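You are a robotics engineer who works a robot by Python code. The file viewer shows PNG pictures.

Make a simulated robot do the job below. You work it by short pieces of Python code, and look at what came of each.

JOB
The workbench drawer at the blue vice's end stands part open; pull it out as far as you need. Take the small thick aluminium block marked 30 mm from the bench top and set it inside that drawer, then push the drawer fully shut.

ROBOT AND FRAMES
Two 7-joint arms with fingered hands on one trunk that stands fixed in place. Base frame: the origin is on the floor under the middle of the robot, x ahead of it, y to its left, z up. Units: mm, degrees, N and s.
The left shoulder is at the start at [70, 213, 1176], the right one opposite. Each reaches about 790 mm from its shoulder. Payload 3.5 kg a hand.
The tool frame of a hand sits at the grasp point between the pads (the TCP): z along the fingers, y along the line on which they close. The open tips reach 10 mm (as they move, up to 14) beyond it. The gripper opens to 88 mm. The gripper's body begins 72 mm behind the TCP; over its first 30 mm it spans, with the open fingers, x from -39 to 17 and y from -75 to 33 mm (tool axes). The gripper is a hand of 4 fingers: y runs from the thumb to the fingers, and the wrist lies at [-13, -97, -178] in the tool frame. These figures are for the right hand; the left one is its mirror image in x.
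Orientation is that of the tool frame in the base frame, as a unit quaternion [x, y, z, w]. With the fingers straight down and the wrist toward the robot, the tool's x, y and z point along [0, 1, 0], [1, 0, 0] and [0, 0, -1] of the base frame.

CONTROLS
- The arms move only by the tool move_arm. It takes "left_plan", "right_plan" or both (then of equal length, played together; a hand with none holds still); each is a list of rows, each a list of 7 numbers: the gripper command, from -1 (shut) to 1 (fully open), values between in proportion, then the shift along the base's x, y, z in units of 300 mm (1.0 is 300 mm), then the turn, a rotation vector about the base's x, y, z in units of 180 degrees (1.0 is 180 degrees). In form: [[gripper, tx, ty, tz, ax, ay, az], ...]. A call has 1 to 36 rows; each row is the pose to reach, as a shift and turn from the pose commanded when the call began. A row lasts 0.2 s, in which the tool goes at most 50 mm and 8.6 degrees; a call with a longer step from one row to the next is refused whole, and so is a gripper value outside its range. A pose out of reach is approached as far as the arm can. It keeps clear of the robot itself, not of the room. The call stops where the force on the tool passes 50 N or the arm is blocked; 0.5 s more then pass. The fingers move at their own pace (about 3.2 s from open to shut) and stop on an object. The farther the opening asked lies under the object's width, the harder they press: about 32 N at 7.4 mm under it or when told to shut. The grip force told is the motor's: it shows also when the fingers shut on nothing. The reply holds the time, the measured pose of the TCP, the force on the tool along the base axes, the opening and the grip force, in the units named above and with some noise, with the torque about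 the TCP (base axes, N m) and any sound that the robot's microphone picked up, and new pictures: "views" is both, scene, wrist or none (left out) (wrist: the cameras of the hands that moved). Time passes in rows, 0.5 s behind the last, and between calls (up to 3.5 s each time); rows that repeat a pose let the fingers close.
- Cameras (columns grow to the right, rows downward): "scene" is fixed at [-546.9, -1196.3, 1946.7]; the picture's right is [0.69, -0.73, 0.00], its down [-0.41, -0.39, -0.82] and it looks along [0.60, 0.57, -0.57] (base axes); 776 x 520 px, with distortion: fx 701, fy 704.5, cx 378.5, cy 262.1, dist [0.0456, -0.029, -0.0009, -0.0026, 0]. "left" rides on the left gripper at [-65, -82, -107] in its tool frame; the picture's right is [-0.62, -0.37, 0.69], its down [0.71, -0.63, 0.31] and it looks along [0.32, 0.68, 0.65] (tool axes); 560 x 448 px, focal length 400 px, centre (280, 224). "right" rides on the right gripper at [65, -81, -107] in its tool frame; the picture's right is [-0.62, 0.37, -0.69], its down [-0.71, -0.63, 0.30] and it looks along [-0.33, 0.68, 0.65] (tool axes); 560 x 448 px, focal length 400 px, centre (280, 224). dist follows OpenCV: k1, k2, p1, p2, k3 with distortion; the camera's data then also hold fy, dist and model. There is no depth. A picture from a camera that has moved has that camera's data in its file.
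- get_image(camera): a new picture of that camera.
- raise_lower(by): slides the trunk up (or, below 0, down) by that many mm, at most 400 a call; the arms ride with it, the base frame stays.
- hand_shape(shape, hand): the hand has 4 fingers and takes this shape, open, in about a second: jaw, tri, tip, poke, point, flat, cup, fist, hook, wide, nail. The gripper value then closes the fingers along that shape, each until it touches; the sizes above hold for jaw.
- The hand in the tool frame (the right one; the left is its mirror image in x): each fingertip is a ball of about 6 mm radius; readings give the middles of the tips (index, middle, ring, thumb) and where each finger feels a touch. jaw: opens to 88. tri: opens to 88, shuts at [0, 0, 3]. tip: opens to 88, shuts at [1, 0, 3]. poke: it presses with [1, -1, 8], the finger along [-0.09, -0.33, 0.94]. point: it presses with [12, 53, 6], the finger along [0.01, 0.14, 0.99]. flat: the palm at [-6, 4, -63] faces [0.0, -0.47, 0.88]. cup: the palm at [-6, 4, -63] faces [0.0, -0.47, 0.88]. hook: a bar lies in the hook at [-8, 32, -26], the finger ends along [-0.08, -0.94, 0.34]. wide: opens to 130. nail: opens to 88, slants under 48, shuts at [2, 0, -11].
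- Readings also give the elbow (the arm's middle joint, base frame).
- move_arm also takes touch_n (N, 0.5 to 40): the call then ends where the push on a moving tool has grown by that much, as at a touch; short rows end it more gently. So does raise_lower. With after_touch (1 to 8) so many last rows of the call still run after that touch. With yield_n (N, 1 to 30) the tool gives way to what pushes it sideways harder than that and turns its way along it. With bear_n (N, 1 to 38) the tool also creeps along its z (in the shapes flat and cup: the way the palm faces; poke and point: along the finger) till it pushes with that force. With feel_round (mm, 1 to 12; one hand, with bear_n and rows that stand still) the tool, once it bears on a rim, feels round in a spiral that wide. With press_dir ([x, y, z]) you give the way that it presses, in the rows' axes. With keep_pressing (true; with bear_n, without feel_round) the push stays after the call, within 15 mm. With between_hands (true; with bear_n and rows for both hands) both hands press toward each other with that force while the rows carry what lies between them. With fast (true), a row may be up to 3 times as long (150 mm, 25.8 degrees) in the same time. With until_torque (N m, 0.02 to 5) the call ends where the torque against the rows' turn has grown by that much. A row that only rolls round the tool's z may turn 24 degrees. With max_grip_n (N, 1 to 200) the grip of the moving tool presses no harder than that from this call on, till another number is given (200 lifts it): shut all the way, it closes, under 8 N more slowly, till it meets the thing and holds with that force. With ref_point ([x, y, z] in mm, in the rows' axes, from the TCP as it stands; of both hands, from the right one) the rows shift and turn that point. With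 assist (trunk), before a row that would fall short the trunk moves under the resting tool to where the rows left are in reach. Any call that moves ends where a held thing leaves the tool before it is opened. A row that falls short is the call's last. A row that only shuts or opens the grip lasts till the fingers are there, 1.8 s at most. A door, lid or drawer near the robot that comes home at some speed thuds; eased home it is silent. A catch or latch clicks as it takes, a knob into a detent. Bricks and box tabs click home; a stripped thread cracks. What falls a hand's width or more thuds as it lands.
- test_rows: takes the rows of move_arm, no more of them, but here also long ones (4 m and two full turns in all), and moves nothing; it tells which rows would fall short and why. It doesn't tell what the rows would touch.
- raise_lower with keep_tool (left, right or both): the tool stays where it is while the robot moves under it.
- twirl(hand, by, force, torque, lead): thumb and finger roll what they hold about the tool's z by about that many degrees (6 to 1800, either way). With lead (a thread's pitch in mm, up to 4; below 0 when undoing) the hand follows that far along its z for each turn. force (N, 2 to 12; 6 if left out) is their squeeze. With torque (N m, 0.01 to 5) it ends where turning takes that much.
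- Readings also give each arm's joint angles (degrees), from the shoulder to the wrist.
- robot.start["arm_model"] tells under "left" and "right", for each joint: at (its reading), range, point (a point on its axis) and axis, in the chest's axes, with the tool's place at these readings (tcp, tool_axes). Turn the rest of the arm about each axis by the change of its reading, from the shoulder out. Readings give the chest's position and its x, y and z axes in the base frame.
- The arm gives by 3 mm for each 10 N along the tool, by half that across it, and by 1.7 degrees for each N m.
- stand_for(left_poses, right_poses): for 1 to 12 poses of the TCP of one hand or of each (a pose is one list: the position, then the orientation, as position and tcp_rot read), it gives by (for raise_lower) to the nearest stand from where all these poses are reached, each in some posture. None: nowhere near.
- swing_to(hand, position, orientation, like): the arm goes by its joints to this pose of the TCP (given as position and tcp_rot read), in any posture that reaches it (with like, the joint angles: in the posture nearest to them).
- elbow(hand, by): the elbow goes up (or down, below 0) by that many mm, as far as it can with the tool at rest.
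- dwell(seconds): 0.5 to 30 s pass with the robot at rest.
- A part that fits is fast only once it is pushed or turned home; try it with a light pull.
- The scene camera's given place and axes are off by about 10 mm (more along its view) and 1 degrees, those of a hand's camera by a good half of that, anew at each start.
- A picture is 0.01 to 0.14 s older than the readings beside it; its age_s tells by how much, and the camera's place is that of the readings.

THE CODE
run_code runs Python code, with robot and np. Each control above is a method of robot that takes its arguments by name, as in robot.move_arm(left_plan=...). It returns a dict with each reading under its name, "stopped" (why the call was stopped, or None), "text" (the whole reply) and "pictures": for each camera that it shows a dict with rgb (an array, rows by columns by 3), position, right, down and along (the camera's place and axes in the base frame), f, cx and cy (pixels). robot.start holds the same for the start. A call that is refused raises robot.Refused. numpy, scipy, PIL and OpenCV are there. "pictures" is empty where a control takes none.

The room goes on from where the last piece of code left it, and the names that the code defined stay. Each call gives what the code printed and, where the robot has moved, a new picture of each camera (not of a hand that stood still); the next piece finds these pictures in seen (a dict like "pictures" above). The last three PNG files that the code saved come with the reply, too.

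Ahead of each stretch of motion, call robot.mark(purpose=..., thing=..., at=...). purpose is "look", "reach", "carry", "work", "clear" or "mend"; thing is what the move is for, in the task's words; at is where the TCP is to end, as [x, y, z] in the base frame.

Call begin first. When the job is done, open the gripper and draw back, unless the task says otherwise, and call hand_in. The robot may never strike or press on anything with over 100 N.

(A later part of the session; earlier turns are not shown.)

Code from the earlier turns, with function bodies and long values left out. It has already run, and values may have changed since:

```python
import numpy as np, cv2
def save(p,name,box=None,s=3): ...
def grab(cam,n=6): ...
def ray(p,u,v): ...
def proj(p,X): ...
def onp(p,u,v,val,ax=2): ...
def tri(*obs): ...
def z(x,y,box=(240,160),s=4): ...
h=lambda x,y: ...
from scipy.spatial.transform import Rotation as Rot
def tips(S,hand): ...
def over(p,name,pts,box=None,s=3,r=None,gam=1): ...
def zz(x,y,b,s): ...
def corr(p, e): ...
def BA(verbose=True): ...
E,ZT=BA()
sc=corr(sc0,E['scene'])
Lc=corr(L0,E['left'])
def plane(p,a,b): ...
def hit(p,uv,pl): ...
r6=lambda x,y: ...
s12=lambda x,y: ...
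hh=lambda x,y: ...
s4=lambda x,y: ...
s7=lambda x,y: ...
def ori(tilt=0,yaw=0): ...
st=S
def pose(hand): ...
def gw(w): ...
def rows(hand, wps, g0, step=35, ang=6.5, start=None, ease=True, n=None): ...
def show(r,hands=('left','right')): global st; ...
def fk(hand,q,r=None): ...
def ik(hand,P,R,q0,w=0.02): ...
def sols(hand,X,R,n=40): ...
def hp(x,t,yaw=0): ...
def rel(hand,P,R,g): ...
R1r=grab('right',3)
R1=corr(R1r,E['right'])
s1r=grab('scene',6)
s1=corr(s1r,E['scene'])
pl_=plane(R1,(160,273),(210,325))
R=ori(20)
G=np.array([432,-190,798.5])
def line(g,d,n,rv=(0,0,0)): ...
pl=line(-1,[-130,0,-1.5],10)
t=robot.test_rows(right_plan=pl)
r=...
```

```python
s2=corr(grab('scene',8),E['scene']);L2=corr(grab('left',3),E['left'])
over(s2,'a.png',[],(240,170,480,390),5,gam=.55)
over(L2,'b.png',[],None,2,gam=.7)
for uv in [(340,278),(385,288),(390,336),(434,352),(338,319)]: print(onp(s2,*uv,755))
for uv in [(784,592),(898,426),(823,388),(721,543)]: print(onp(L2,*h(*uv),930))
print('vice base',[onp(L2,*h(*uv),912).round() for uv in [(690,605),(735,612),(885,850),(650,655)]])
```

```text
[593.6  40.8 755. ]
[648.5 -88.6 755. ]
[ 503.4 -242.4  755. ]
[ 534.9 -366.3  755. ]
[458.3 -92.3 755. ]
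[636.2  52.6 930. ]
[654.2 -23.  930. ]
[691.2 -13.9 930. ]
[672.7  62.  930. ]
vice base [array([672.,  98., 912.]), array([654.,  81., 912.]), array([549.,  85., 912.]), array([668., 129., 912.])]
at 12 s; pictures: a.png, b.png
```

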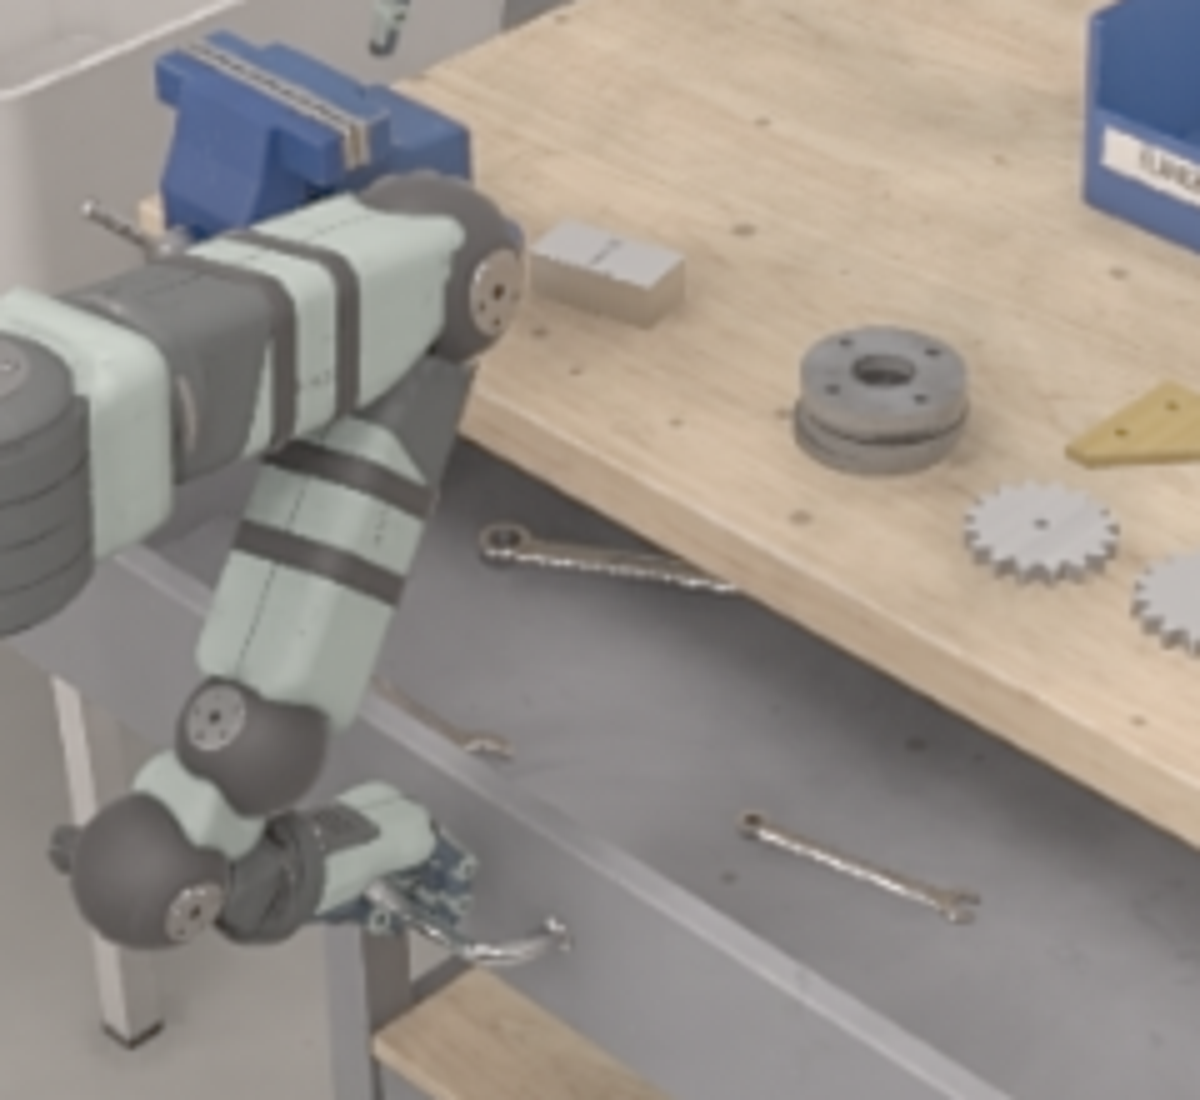

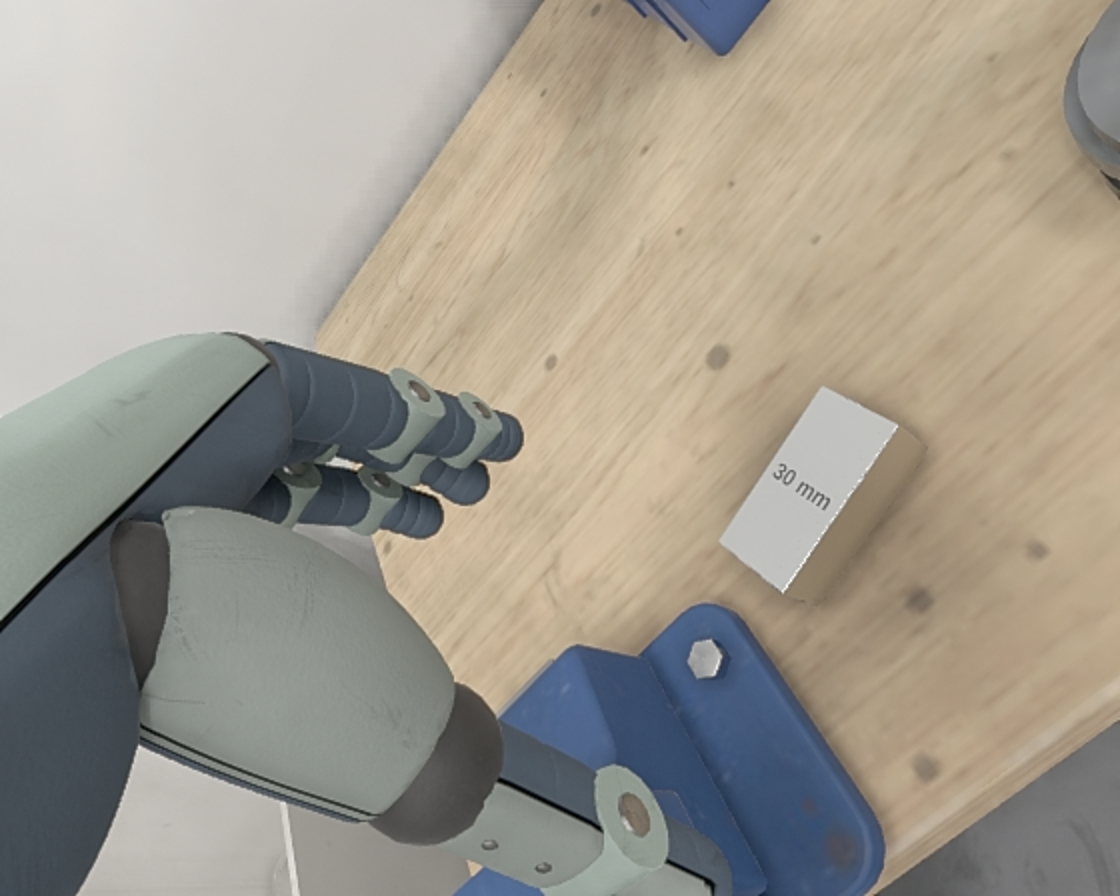

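```python
RB=ori(6,13.5);BC=np.array([663.2,19.5,919.5]);GB=BC-3*RB.apply([1,0,0]);zb=RB.apply([0,0,1]);PB=GB-45*zb
pl=rows('left',[(GB-90*zb+[-12,2,0],ori(5,11),gw(64)),(PB,RB,gw(62))],1,n=8)
t=robot.test_rows(left_plan=pl+[rel('left',GB,RB,0)]+[rel('left',p,ori(6,yw),0) for p,yw in [([655,12,975],12),([560,0,985],6),([480,-10,950],0),([480,-10,820],0),([497,-10,765],0)]]);print(t['text'])
if t['text'].startswith('every'):
    robot.mark(purpose='reach',thing='aluminium block marked 30 mm',at=GB.tolist())
    r=robot.move_arm(left_plan=pl);show(r)
```

```text
every row is in reach
left fingertips at the last pose, as now bent (base frame): [[544.0, -14.0, 770.0], [545.0, 0.0, 769.0], [545.0, 14.0, 772.0], [446.0, -9.0, 760.0]]
t 14.4 stopped None
left {'position': [655.9, 16.0, 964.5], 'tcp_rot': [0.617, 0.785, 0.043, 0.031], 'wrist_force': [0.4, -0.6, 0.7], 'wrist_torque': [-0.01, 0.02, 0.0], 'grip_width': 61.8, 'finger_force': 0.2, 'shape': 'jaw', 'fingertips': [[-4.7, 37.4, 3.6], [9.1, 37.1, 3.7], [22.7, 36.9, 0.6], [-0.4, -38.0, 2.6]], 'joint angles': [118.3, -17.1, 28.9, 65.4, 41.9, -7.9, 13.1], 'elbow': [327.2, 113.4, 1286.6]}
right {'position': [304.3, -188.0, 790.6], 'tcp_rot': [0.695, 0.697, 0.125, 0.12], 'wrist_force': [3.4, 0.6, -7.8], 'wrist_torque': [0.07, 0.03, 0.05], 'grip_width': 4.4, 'finger_force': 32.2, 'shape': 'jaw', 'fingertips': [[5.3, 7.7, 1.5], [-8.0, 5.1, 2.0], [-23.0, 11.0, -1.0], [0.2, -2.2, -0.4]], 'touch': [[4.6, 9.1, -2.5], [-7.6, 6.6, -2.6], [-22.8, 9.0, -2.9], [0.7, -0.6, -4.3]], 'joint angles': [85.9, -10.3, -6.3, 138.5, -17.0, 109.6, -5.5], 'elbow': [358.2, -164.8, 1125.5]}
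{"left joints allow a turn about the tool's z of": [100.0, -10.0], 'trunk travel left (down, up)': [-739.0, 101.0], 'chest position': [6.1, -0.8, 1175.3]}
chest axes: [[1.0, 0.0, -0.0049], [0.0, 1.0, 0.0013], [0.0049, -0.0013, 1.0]]
at 14 s; pictures: scene, left
```

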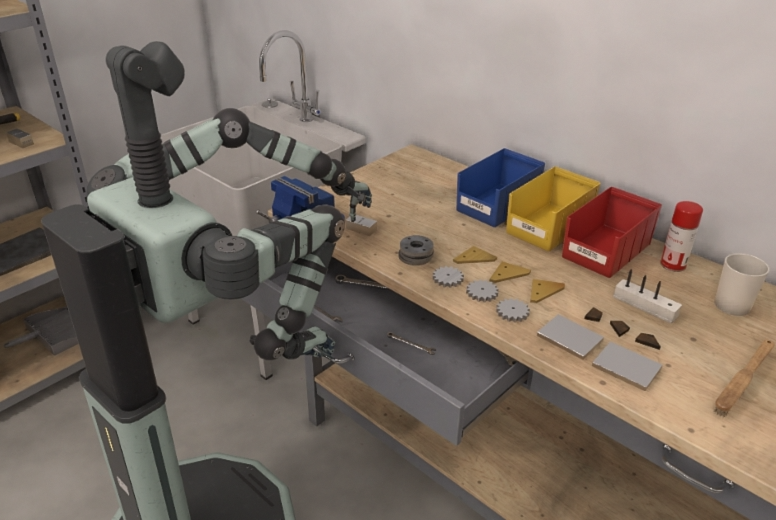

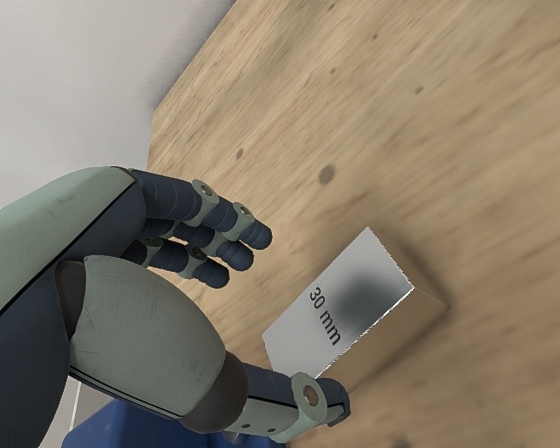

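```python
L3=corr(seen['left'],E['left'])
c=[onp(L3,*uv,930) for uv in [(368,227),(414.5,288),(261.5,337)]];print(c,(c[1]+c[2])/2)
print(tri((L3,368,227),(Lc,*h(823,388))),tri((L3,414.5,288),(Lc,*h(898,426))),tri((L3,326,174),(Lc,*h(718,357))))
if np.linalg.norm(((c[1]+c[2])/2-BC)[:2])<4:
    r=robot.move_arm(left_plan=rows('left',[(GB,RB,gw(58))],gw(62),n=4));show(r,['left'])
    if r['stopped'] is None and np.linalg.norm(r['left_wrist_force'])<4:
        r=robot.move_arm(left_plan=[[-1,0,0,0,0,0,0]],max_grip_n=22);show(r,['left'])
```

```text
[array([693. , -12.4, 930. ]), array([655.8, -21.3, 930. ]), array([674.6,  64.4, 930. ])] [665.2  21.6 930. ]
(array([688.6, -14.1, 933.5]), [1.1, 1.1]) (array([653. , -22.6, 932.4]), [1.3, 1.3]) (array([766.9,  12.7, 906.7]), [0.6, 0.6])
t 15.7 stopped None
left {'position': [666.0, 16.3, 921.1], 'tcp_rot': [0.616, 0.786, 0.041, 0.034], 'wrist_force': [-1.1, 1.0, 0.0], 'wrist_torque': [0.0, 0.02, 0.01], 'grip_width': 57.9, 'finger_force': 0.0, 'shape': 'jaw', 'fingertips': [[-4.5, 35.9, 3.1], [9.6, 34.8, 3.3], [23.5, 35.7, 0.1], [0.1, -36.0, 2.7]], 'joint angles': [110.7, -18.3, 25.9, 59.7, 40.0, -5.7, 12.9], 'elbow': [338.3, 107.1, 1251.0]}
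{"left joints allow a turn about the tool's z of": [90.0, -10.0], 'trunk travel left (down, up)': [-739.0, 101.0], 'chest position': [6.4, -0.7, 1175.3]}
chest axes: [[1.0, 0.0, -0.0052], [0.0, 1.0, 0.0012], [0.0052, -0.0012, 1.0]]
t 17.6 stopped None
left {'position': [665.5, 16.5, 921.5], 'tcp_rot': [0.616, 0.786, 0.04, 0.033], 'wrist_force': [0.0, 0.5, 0.1], 'mean force': [0.27, -0.18, 0.14], 'wrist_torque': [-0.05, 0.07, -0.03], 'grip_width': 30.9, 'finger_force': 21.4, 'shape': 'jaw', 'fingertips': [[-4.1, 21.2, 2.7], [9.1, 21.8, 3.0], [22.8, 22.3, -0.2], [-1.2, -25.2, 2.7]], 'touch': [[-4.3, 19.3, 3.1], [8.5, 18.0, 3.2], [22.9, 18.6, -0.1], [-1.1, -21.4, 3.0]], 'joint angles': [110.9, -18.2, 25.9, 60.0, 40.0, -5.7, 12.9], 'elbow': [337.2, 108.7, 1250.7]}
{"left joints allow a turn about the tool's z of": [90.0, -10.0], 'trunk travel left (down, up)': [-739.0, 101.0], 'chest position': [6.3, -0.6, 1175.3]}
chest axes: [[1.0, 0.0, -0.0051], [0.0, 1.0, 0.0012], [0.0051, -0.0012, 1.0]]
at 18 s; pictures: scene, left
```

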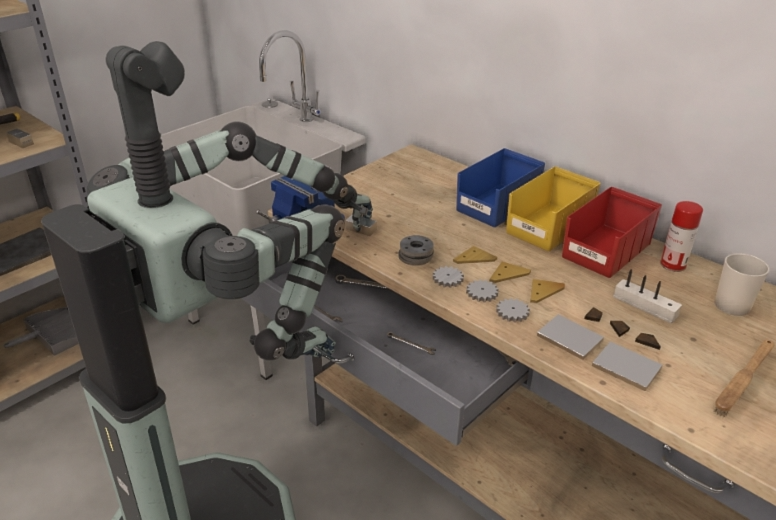

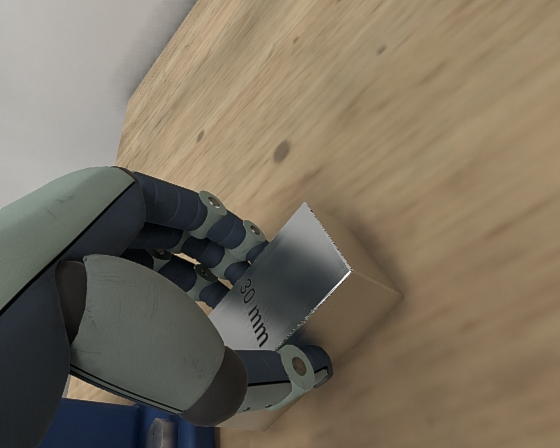

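```python
hub=onp(s2,*zz(172,243,(240,170),5),155,1);print('vice hub',hub,'bar end',onp(s2,*zz(90,210,(240,170),5),hub[0],0))
p,_=pose('left')
pl=rows('left',[(p+[-4,-2,28],ori(6,13),-1),([600,-4,966],ori(6,7),-1),([505,-15,958],ori(6,1),-1),([478,-15,915],ori(6,0),-1),([478,-15,880],ori(6,0),-1)],-1,n=14)
t=robot.test_rows(left_plan=pl);print(t['text'])
if t['text'].startswith('every'):
    robot.mark(purpose='carry',thing='aluminium block marked 30 mm',at=[500,-15,772])
    r=robot.move_arm(left_plan=pl);show(r)
```

```text
vice hub [462.6 155.  967.2] bar end [462.6 227.6 958.7]
every row is in reach
left fingertips at the last pose, as now bent (base frame): [[500.0, -19.0, 879.0], [500.0, -6.0, 879.0], [500.0, 8.0, 882.0], [453.0, -15.0, 875.0]]
t 20.8 stopped None
left {'position': [477.2, -14.0, 880.2], 'tcp_rot': [0.709, 0.703, 0.035, 0.038], 'wrist_force': [0.4, 0.1, -3.0], 'wrist_torque': [-0.02, 0.01, 0.04], 'grip_width': 30.4, 'finger_force': 22.2, 'shape': 'jaw', 'fingertips': [[-4.1, 21.2, 2.7], [9.5, 22.5, 2.8], [22.8, 22.3, -0.2], [1.6, -24.7, 2.3]], 'touch': [[-4.1, 18.6, 2.4], [9.8, 18.2, 3.8], [23.0, 19.3, -0.3], [1.1, -22.0, 2.7]], 'joint angles': [117.8, -12.6, 45.0, 108.7, 53.5, 27.0, 28.2], 'elbow': [328.7, 128.3, 1288.3]}
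right {'position': [303.7, -187.5, 790.5], 'tcp_rot': [0.696, 0.697, 0.125, 0.12], 'wrist_force': [4.1, -0.2, -8.7], 'wrist_torque': [0.05, 0.03, 0.06], 'grip_width': 3.4, 'finger_force': 31.3, 'shape': 'jaw', 'fingertips': [[5.5, 7.5, 0.9], [-9.8, 4.7, 2.0], [-23.1, 10.1, -1.4], [0.2, -2.4, 1.0]], 'touch': [[5.1, 7.2, -4.6], [-8.4, 5.1, -3.9], [-22.7, 8.6, -3.7], [0.1, -1.0, -5.0]], 'joint angles': [86.0, -10.3, -6.3, 138.6, -17.0, 109.5, -5.4], 'elbow': [358.2, -164.8, 1125.5]}
{"left joints allow a turn about the tool's z of": [210.0, -20.0], 'trunk travel left (down, up)': [-739.0, 101.0], 'chest position': [4.9, -1.5, 1174.9]}
chest axes: [[1.0, 0.0, -0.005], [0.0, 1.0, 0.0013], [0.005, -0.0013, 1.0]]
at 21 s; pictures: scene, left
```

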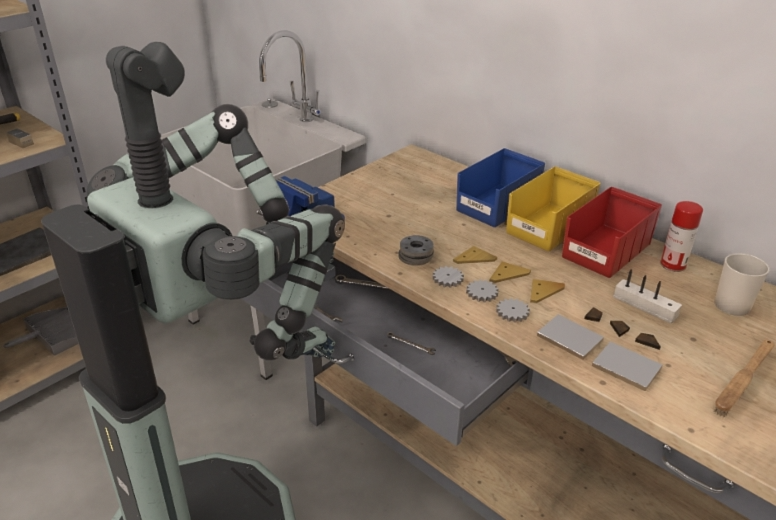

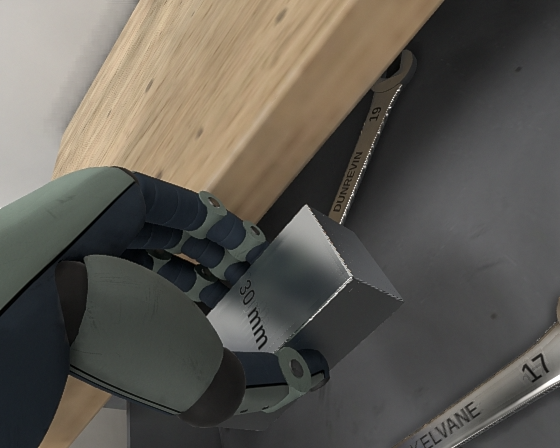

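```python
L4=corr(grab('left',3),E['left'])
s5=lambda x,y:zz(x,y,(240,170),5)
plA=plane(L4,(440,435),(545,358));print('near spanner',[hit(s2,s5(*uv),plA) for uv in [(390,692),(430,718),(460,736)]])
plB=plane(L4,(337,215),(380,100));print('far spanner',[hit(s2,s5(*uv),plB) for uv in [(503,545),(600,560),(690,575)]])
for zf in (748,):
    print('near edge',[onp(L4,*uv,zf) for uv in [(392,446),(480,385),(552,328)]])
    print('far',[onp(L4,*uv,zf) for uv in [(343,220),(390,105)]])
print('bench edge',[onp(L4,*uv,865) for uv in [(443,0),(262,220)]],[onp(L4,*uv,900) for uv in [(365,0),(220,192)]])
over(L4,'a.png',[[x,y,745] for x in (481,519) for y in (-51,27)],None,2,2,gam=.6)
```

```text
near spanner [array([447.6, -22.8, 761.3]), array([447.3, -55.2, 761. ]), array([446.6, -79.8, 762.5])]
far spanner [array([578.9,  24.1, 768.7]), array([619. , -15. , 756.4]), array([659.5, -48.7, 741.2])]
near edge [array([462.,  42., 748.]), array([459.2, -21.4, 748. ]), array([459.7, -67.6, 748. ])]
far [array([618.8, -14.4, 748. ]), array([ 672.1, -108.6,  748. ])]
bench edge [array([ 543.8, -141.2,  865. ]), array([542.2, -14. , 865. ])] [array([ 532.3, -115.9,  900. ]), array([530.8, -21.7, 900. ])]
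at 21 s; pictures: a.png
```

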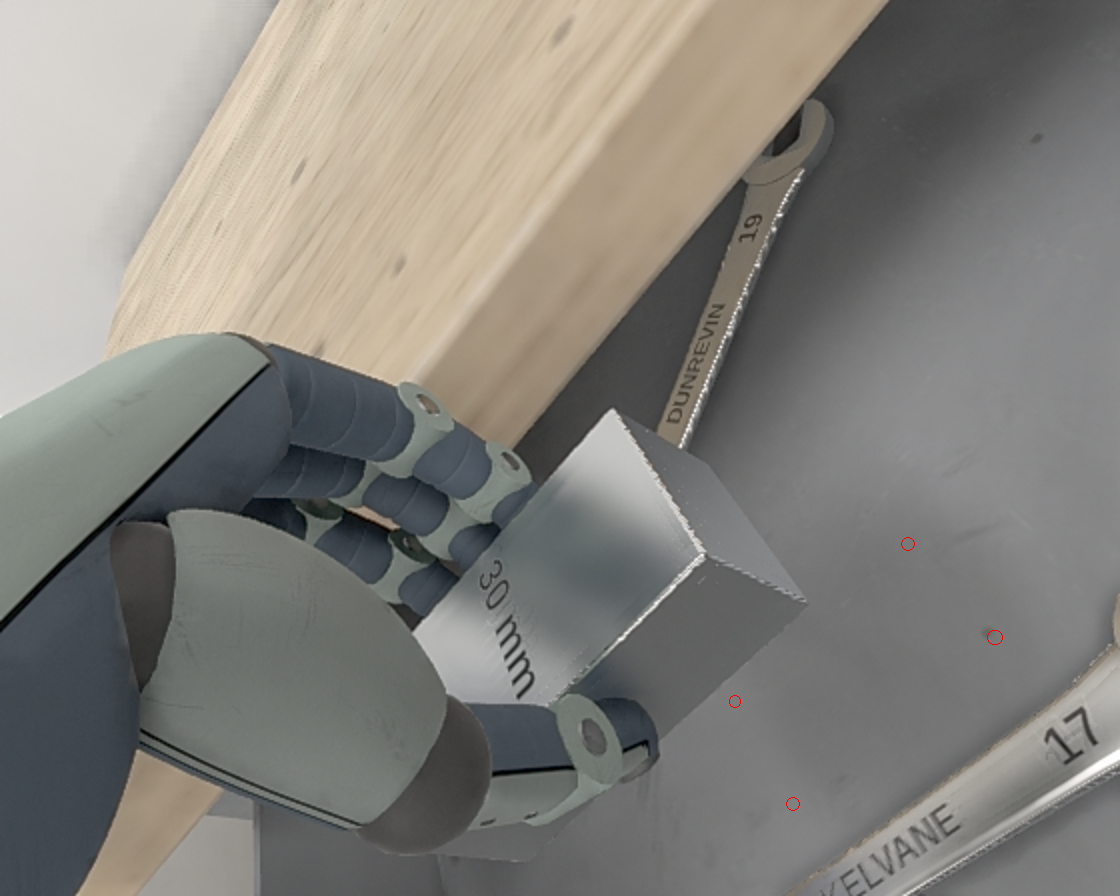

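```python
R6=ori(6,0)
robot.mark(purpose='carry',thing='aluminium block marked 30 mm',at=[496,-15,776])
r=robot.move_arm(left_plan=rows('left',[([484,-15,832],R6,-1),([496,-15,794],R6,-1)],-1,n=6));show(r,['left'])
if r['stopped'] is None and np.linalg.norm(np.array(r['left_wrist_force'])-[0,0,-2.5])<2.5:
    r=robot.move_arm(left_plan=[[-1,0,0,-3*k/300,0,0,0] for k in range(1,12)],touch_n=3);show(r,['left'])
```

```text
t 22.5 stopped None
left {'position': [495.4, -13.3, 792.6], 'tcp_rot': [0.706, 0.706, 0.039, 0.036], 'wrist_force': [0.3, 0.3, -3.2], 'wrist_torque': [-0.03, 0.03, 0.01], 'grip_width': 30.4, 'finger_force': 21.9, 'shape': 'jaw', 'fingertips': [[-4.1, 21.2, 2.7], [9.5, 22.5, 2.8], [22.8, 22.3, -0.2], [1.6, -24.7, 2.3]], 'touch': [[-3.7, 19.3, 3.0], [10.6, 17.7, 3.3], [23.0, 18.6, 0.0], [1.1, -21.9, 2.7]], 'joint angles': [99.3, -12.3, 41.0, 93.8, 51.2, 35.7, 18.2], 'elbow': [351.9, 135.6, 1199.0]}
{"left joints allow a turn about the tool's z of": [180.0, -40.0], 'trunk travel left (down, up)': [-739.0, 101.0], 'chest position': [5.8, -1.8, 1176.3]}
chest axes: [[1.0, 0.0, -0.0051], [0.0, 1.0, 0.0012], [0.0051, -0.0012, 1.0]]
t 25.0 stopped stopped in row 10 (left hand): the force on the tool changed by as much as was asked; the commanded pose now lies on the row's line, as far along as the tool got
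left {'position': [496.4, -14.9, 769.7], 'tcp_rot': [0.706, 0.706, 0.039, 0.037], 'wrist_force': [0.0, -1.0, -1.5], 'wrist_torque': [-0.02, 0.07, 0.04], 'grip_width': 30.4, 'finger_force': 21.7, 'shape': 'jaw', 'fingertips': [[-4.1, 21.2, 2.7], [9.5, 22.5, 2.8], [22.8, 22.3, -0.2], [1.6, -24.7, 2.3]], 'touch': [[-4.8, 19.1, 2.8], [10.0, 18.5, 3.0], [23.2, 18.0, 0.0], [1.5, -22.4, 3.2]], 'joint angles': [95.1, -12.4, 39.5, 89.8, 49.0, 37.1, 15.4], 'elbow': [355.3, 130.2, 1181.5]}
{"left joints allow a turn about the tool's z of": [160.0, -40.0], 'trunk travel left (down, up)': [-739.0, 101.0], 'chest position': [4.9, -1.4, 1174.7], 'stopped in row 10 (left hand)': "the force on the tool changed by as much as was asked; the commanded pose now lies on the row's line, as far along as the tool got"}
stopped in row 10 (left hand): the force on the tool changed by as much as was asked; the commanded pose now lies on the row's line, as far along as the tool got
at 25 s; pictures: scene, left
```

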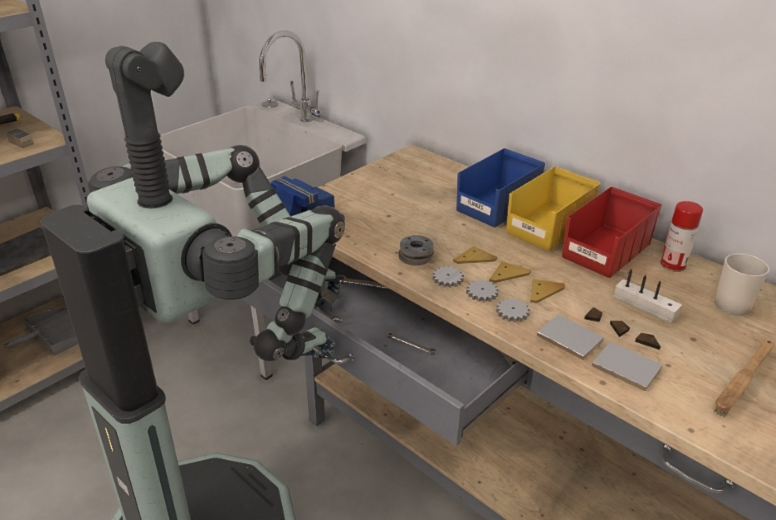

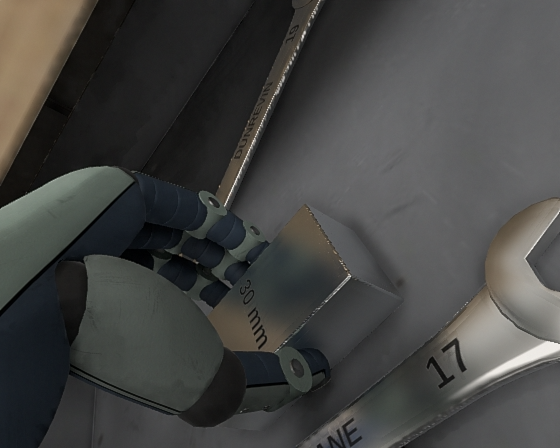

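```python
L5=corr(grab('left',4),E['left'])
print(tri((L4,493.5,316),(L5,399,282.5)))
print('17',tri((L4,535,365),(L5,446,363)))
c1=onp(L5,350,277,769.7+8.5);print('block top corner',c1,'bottom corner',onp(L5,402,298,c1[0],0),onp(L5,402,298,c1[1],1))
over(L5,'a.png',[],(250,180,500,440),4,gam=.6)
```

```text
(array([481.4, -51.2, 749.2]), [0.2, 0.2])
17 (array([448.9, -50.4, 755.6]), [0.2, 0.2])
block top corner [474.3 -48.9 778.2] bottom corner [474.3 -50.  752.4] [476.6 -48.9 748.9]
at 25 s; pictures: a.png
```

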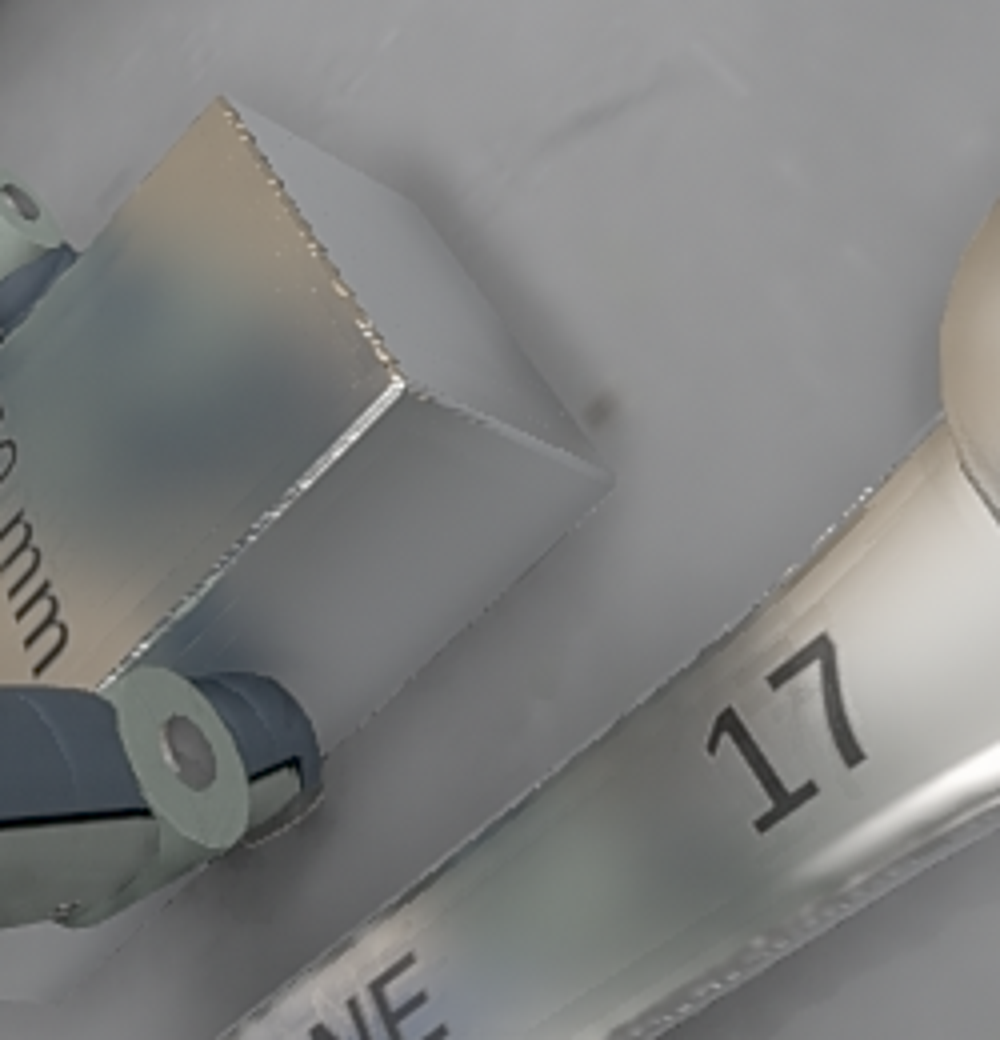

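```python
robot.mark(purpose='clear',thing='aluminium block marked 30 mm',at=[468,-15,975])
p,Rl=pose('left');g=gw(51)
pl=[[g,0,0,0,0,0,0]]+rows('left',[(p+[-2,0,23],Rl,g),([477,-15,832],Rl,g),([470,-15,900],Rl,g),([468,-15,975],Rl,g)],g,n=11)
r=robot.move_arm(left_plan=pl);show(r)
```

```text
t 28.9 stopped None
left {'position': [467.2, -15.8, 973.9], 'tcp_rot': [0.706, 0.706, 0.04, 0.037], 'wrist_force': [0.4, 1.0, 0.3], 'wrist_torque': [0.0, -0.03, 0.0], 'grip_width': 50.3, 'finger_force': 0.1, 'shape': 'jaw', 'fingertips': [[-4.5, 31.1, 3.4], [9.5, 31.9, 3.0], [22.8, 31.8, -0.7], [0.4, -33.0, 1.6]], 'joint angles': [125.1, -3.2, 61.0, 113.9, 66.8, 18.8, 25.3], 'elbow': [317.8, 172.3, 1334.2]}
right {'position': [304.9, -188.1, 787.1], 'tcp_rot': [0.696, 0.697, 0.125, 0.119], 'wrist_force': [1.3, -0.7, -5.4], 'wrist_torque': [0.06, 0.0, 0.06], 'grip_width': 1.1, 'finger_force': 31.9, 'shape': 'jaw', 'fingertips': [[5.3, 4.9, 1.9], [-9.5, -0.5, 0.5], [-23.3, 8.4, -1.8], [0.5, -0.1, 0.4]], 'touch': [[4.0, 5.7, -4.5], [-7.9, 4.3, -3.7], [-24.6, 7.0, -6.5], [0.4, -0.2, -4.8]], 'joint angles': [85.3, -10.0, -6.2, 137.4, -17.1, 109.0, -5.8], 'elbow': [360.2, -164.1, 1125.3]}
{"left joints allow a turn about the tool's z of": [190.0, -10.0], 'trunk travel left (down, up)': [-739.0, 101.0], 'chest position': [5.0, -2.0, 1177.7]}
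chest axes: [[1.0, 0.0, -0.004], [0.0, 1.0, 0.001], [0.004, -0.001, 1.0]]
at 29 s; pictures: scene, left
```

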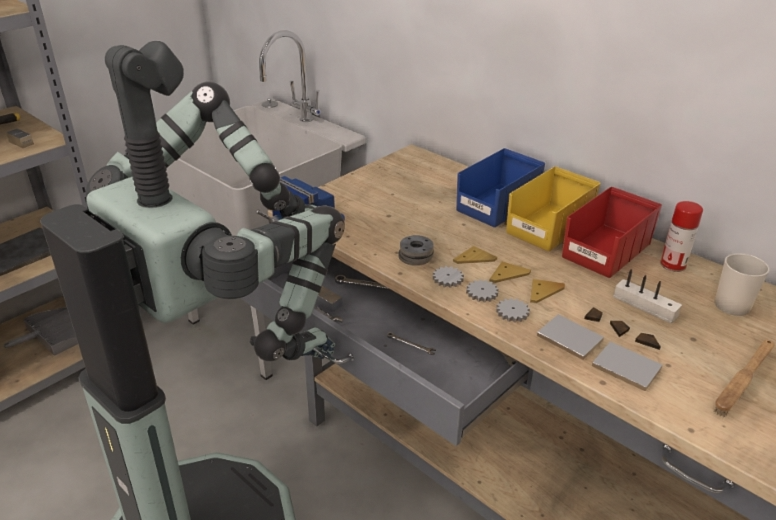

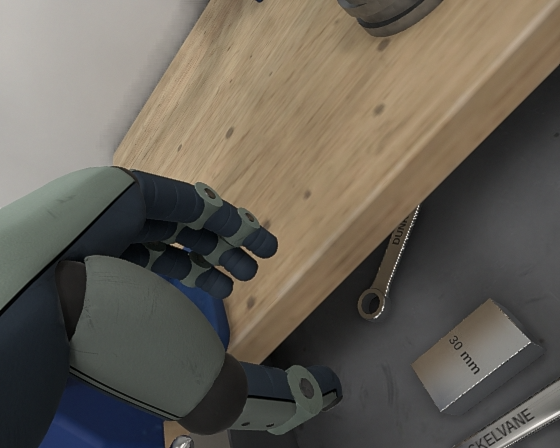

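```python
R6r=grab('right',4);R6c=corr(R6r,E['right']);s6=corr(grab('scene',8),E['scene'])
over(R6c,'a.png',list(tips(st,'right')),(150,80,520,400),3,6,gam=.65)
over(s6,'b.png',list(tips(st,'right')),(245,300,365,380),9,6,gam=.6)
L6=corr(grab('left',3),E['left'])
print('bench low edge',onp(L6,560,62,865),onp(L6,262,362,865))
plE=plane(L6,(560,62),(262,362));print(hit(L4,(443,0),plE),hit(L4,(262,220),plE),hit(L5,(97,0),plE),hit(L5,(0,185),plE))
```

```text
bench low edge [ 546.8 -174.8  865. ] [546.4  96.8 865. ]
[ 550.8 -143.7  860.2] [552.9  -9.4 857.5] [550.6 -59.9 860.3] [550.6  14.9 860.2]
at 29 s; pictures: a.png, b.png
```

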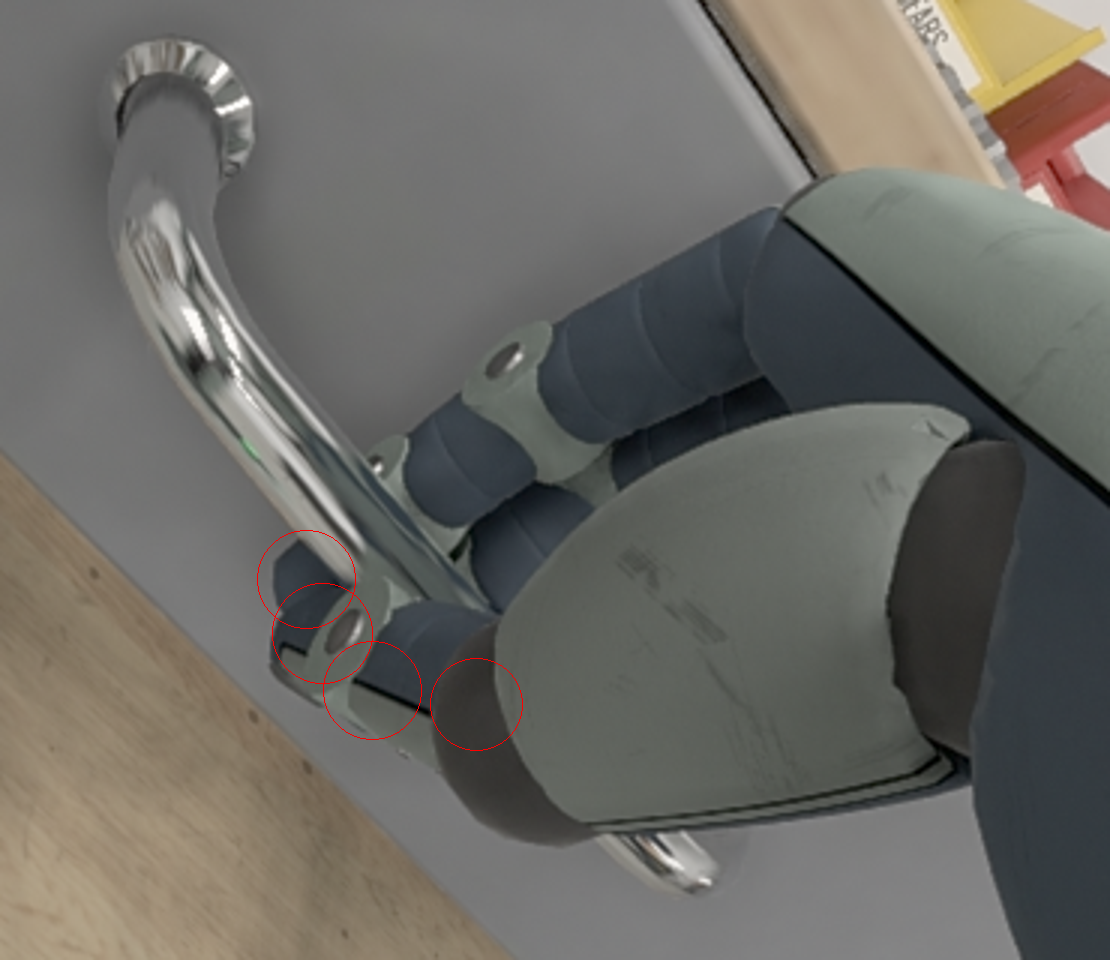

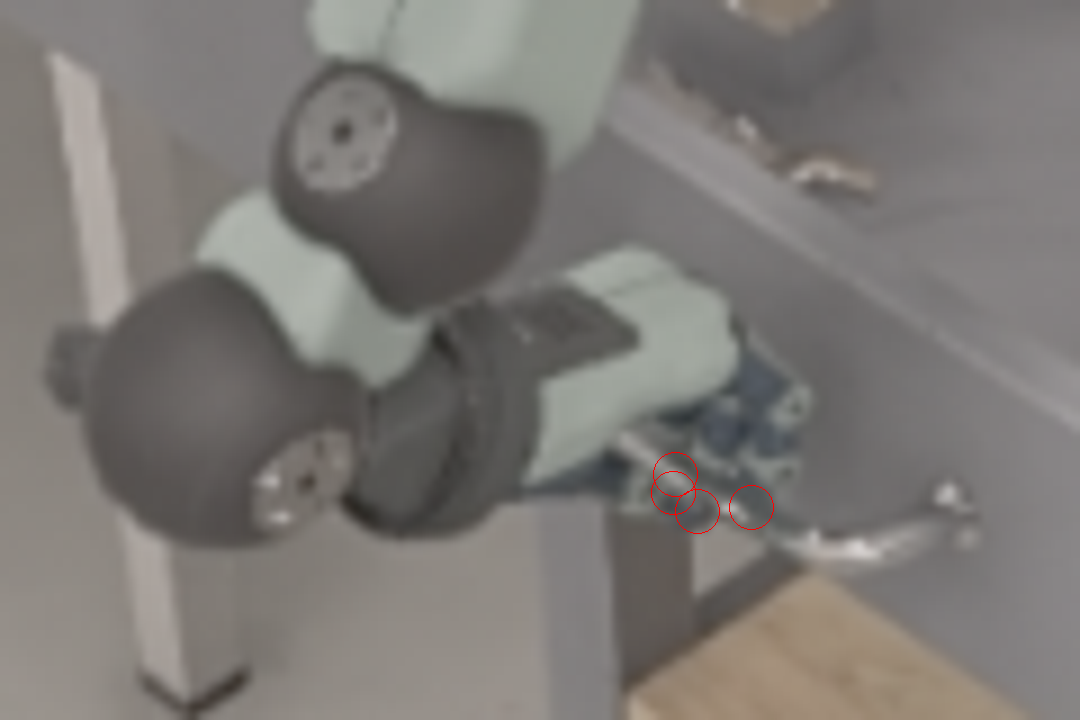

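```python
def intool(cam,uv,tx,r=None,hand='right'):
    r=r or st;P=np.array(r[hand+'_position']);Q=Rot.from_quat(r[hand+'_tcp_rot']).inv()
    o,d=ray(cam,*uv);o=Q.apply(o-P);d=Q.apply(d);return (o+d*(tx-o[0])/d[0]).round(1)
a3=lambda x,y:zz(x,y,(150,80),3);b9=lambda x,y:zz(x,y,(245,300),9)
for n,uv,tx in [('DIP',(377,462),13),('PIP',(505,358),15),('MCP top',(790,205),12),('hand top',(880,170),12),('back',(1105,228),12),('thumb IP',(345,632),9),('thumb MCP',(540,730),2)]: print(n,intool(R6c,a3(*uv),tx))
for n,uv,tx in [('ring PIP',(793,402),-32),('ring DIP',(785,470),-31),('knuckle',(640,245),8),('knuckle',(690,275),-9),('knuckle',(735,320),-27),('back',(560,320),-10),('flange',(470,295),-13)]: print(n,intool(s6,b9(*uv),tx))
ros=onp(R6c,*a3(178,110),798.5);print('rosette',ros,'bar',onp(R6c,*a3(340,490),798.5),onp(R6c,*a3(420,570),798.5))
```

```text
DIP [ 13.   11.8 -13.9]
PIP [ 15.   19.3 -31.9]
MCP top [ 12.   31.7 -62.6]
hand top [ 12.   30.2 -72.2]
back [ 12.    4.  -91.1]
thumb IP [  9.  -12.7 -19.3]
thumb MCP [  2.  -23.5 -43.3]
ring PIP [-32.   29.5 -33.6]
ring DIP [-31.   18.9 -13. ]
knuckle [  8.   28.  -78.4]
knuckle [ -9.   29.6 -75.7]
knuckle [-27.   27.4 -71.6]
back [ -10.    -9.3 -104.2]
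flange [ -13.   -28.6 -142.5]
rosette [ 349.1 -131.9  798.5] bar [ 310.7 -175.5  798.5] [ 312.2 -190.6  798.5]
at 29 s; pictures: none, as the robot has not moved
```

```python
p,Rr=pose('right');g=gw(13)
def pushrow(x):
    tl=np.interp(x,[305,330,530],[0,2,45]);return [g,(x-p[0])/300,0,-3*min(1,(x-p[0])/60)/300,0,-tl/180,0]
n=15;u=np.arange(1,n+1)/n;u=.4*u+.6*(3*u**2-2*u**3)
pl=[pushrow(p[0]+(535-p[0])*k) for k in u]
t=robot.test_rows(right_plan=pl+[pushrow(570),pushrow(605)]);print(t['text'])
if t['text'].startswith('every'):
    robot.mark(purpose='work',thing='workbench drawer',at=[587,-188,785])
    r=robot.move_arm(right_plan=pl);show(r,['right'])
```

```text
every row is in reach
right fingertips at the last pose, as now bent (base frame): [[608.0, -182.0, 791.0], [604.0, -196.0, 787.0], [606.0, -210.0, 795.0], [604.0, -187.0, 787.0]]
t 32.4 stopped None
right {'position': [535.3, -188.1, 787.6], 'tcp_rot': [0.594, 0.598, 0.382, 0.378], 'wrist_force': [-2.3, 0.2, 0.0], 'wrist_torque': [-0.01, 0.0, -0.02], 'grip_width': 10.6, 'finger_force': 0.1, 'shape': 'jaw', 'fingertips': [[4.1, 7.2, 2.2], [-9.1, 8.0, 1.0], [-23.3, 8.4, -1.8], [-0.6, -6.0, 0.0]], 'touch': [[7.2, 7.3, 9.1], [-5.8, 11.9, 6.5], None, None], 'joint angles': [74.2, -3.5, -5.1, 83.0, -14.2, 111.4, -10.3], 'elbow': [347.1, -194.5, 1068.0]}
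{"right joints allow a turn about the tool's z of": [160.0, -30.0], 'trunk travel left (down, up)': [-739.0, 101.0], 'chest position': [2.6, -1.0, 1176.0]}
chest axes: [[1.0, 0.0001, -0.003], [-0.0001, 1.0, 0.0005], [0.003, -0.0005, 1.0]]
at 32 s; pictures: scene, right
```

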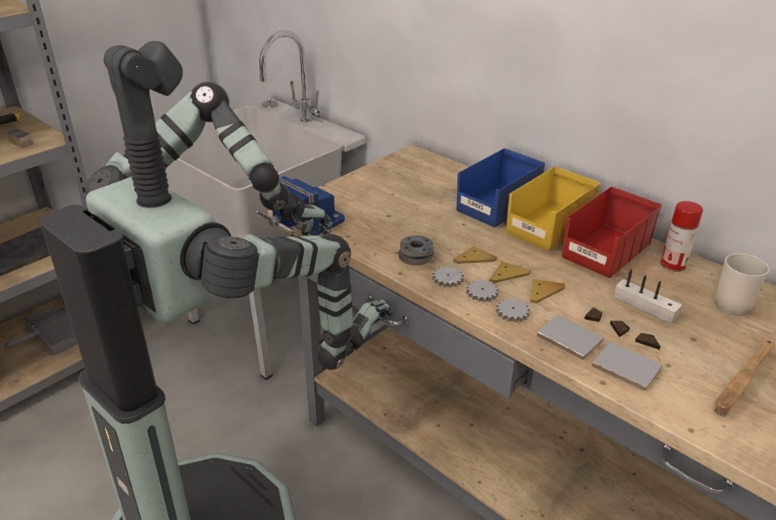

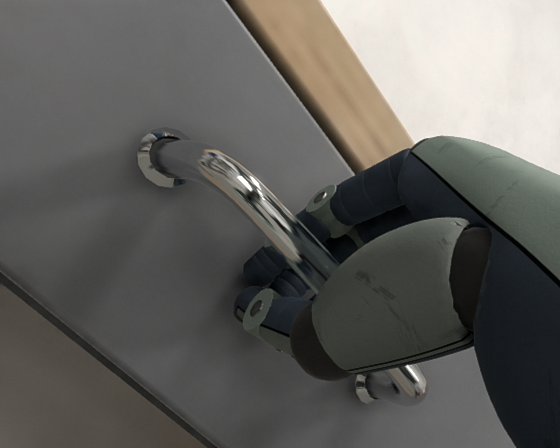

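```python
robot.mark(purpose='work',thing='workbench drawer',at=[590,-188,786])
r=robot.move_arm(right_plan=[[g,5*k/300,0,-min(k,4)*.4/300,0,0,0] for k in range(1,17)],touch_n=14);show(r,['right']);print(r['text'][-400:])
```

```text
t 35.9 stopped stopped in row 15 (right hand): the force on the tool changed by as much as was asked; the commanded pose now lies on the row's line, as far along as the tool got
right {'position': [592.4, -188.3, 784.3], 'tcp_rot': [0.595, 0.598, 0.382, 0.378], 'wrist_force': [-9.2, -0.9, -1.2], 'wrist_torque': [0.04, -0.05, 0.02], 'grip_width': 11.3, 'finger_force': 0.1, 'shape': 'jaw', 'fingertips': [[5.2, 9.3, 2.9], [-10.1, 10.2, 1.8], [-23.5, 10.6, -0.2], [0.4, -11.3, 3.1]], 'touch': [[4.4, 8.4, 8.3], [-6.7, 13.4, 7.5], None, None], 'joint angles': [73.4, -1.3, -2.9, 70.4, -13.3, 99.3, -11.1], 'elbow': [343.8, -209.1, 1061.3]}
{"right joints allow a turn about the tool's z of": [150.0, -30.0], 'trunk travel left (down, up)': [-740.0, 100.0], 'chest position': [2.4, -1.8, 1176.8], 'heard': 'click', 'stopped in row 15 (right hand)': "the force on the tool changed by as much as was asked; the commanded pose now lies on the row's line, as far along as the tool got"}
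stopped in row 15 (right hand): the force on the tool changed by as much as was asked; the commanded pose now lies on the row's line, as far along as the tool got

right joints allow a turn about the tool's z of: [150.0, -30.0]
trunk travel left (down, up): [-740.0, 100.0]
chest position: [2.4, -1.8, 1176.8]
chest axes: [[1.0, 0.0, -0.0016], [0.0, 1.0, 0.0008], [0.0016, -0.0008, 1.0]]
heard: click
stopped in row 15 (right hand): the force on the tool changed by as much as was asked; the commanded pose now lies on the row's line, as far along as the tool got
at 36 s; pictures: scene, right
```

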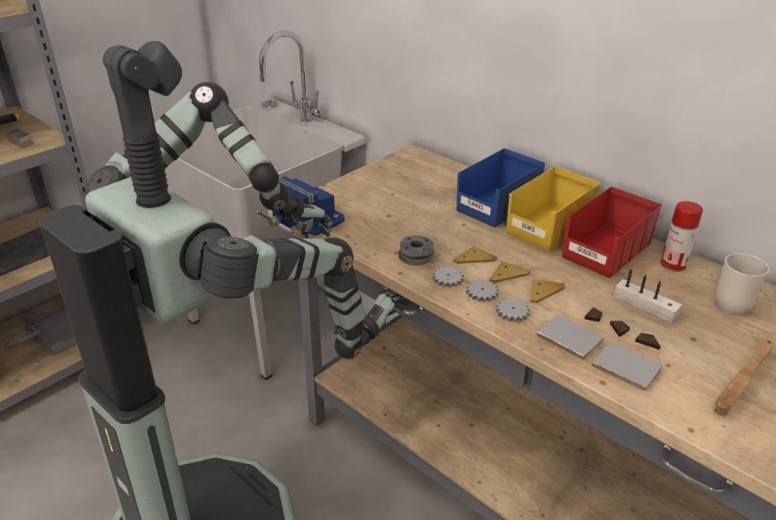

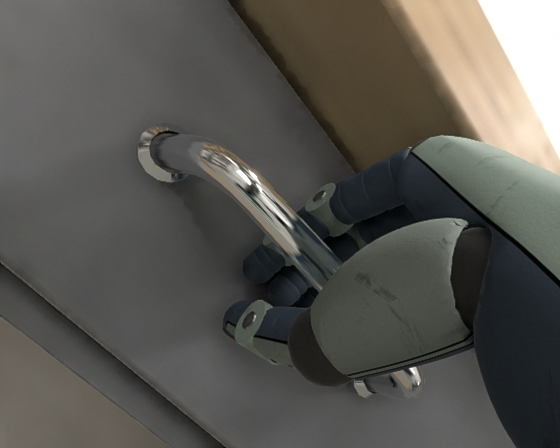

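```python
s8=corr(grab('scene',8),E['scene'])
over(s8,'a.png',[],(470,335,580,425),10,gam=.6)
R8=corr(grab('right',3),E['right'])
print(onp(R8,163,152,603,0),[onp(R8,*uv,561,0) for uv in [(280,225),(315,275)]])
```

```text
[ 603.  -131.5  798.4] [array([ 561. , -166.9,  797.6]), array([ 561. , -185.6,  795.6])]
at 36 s; pictures: a.png
```

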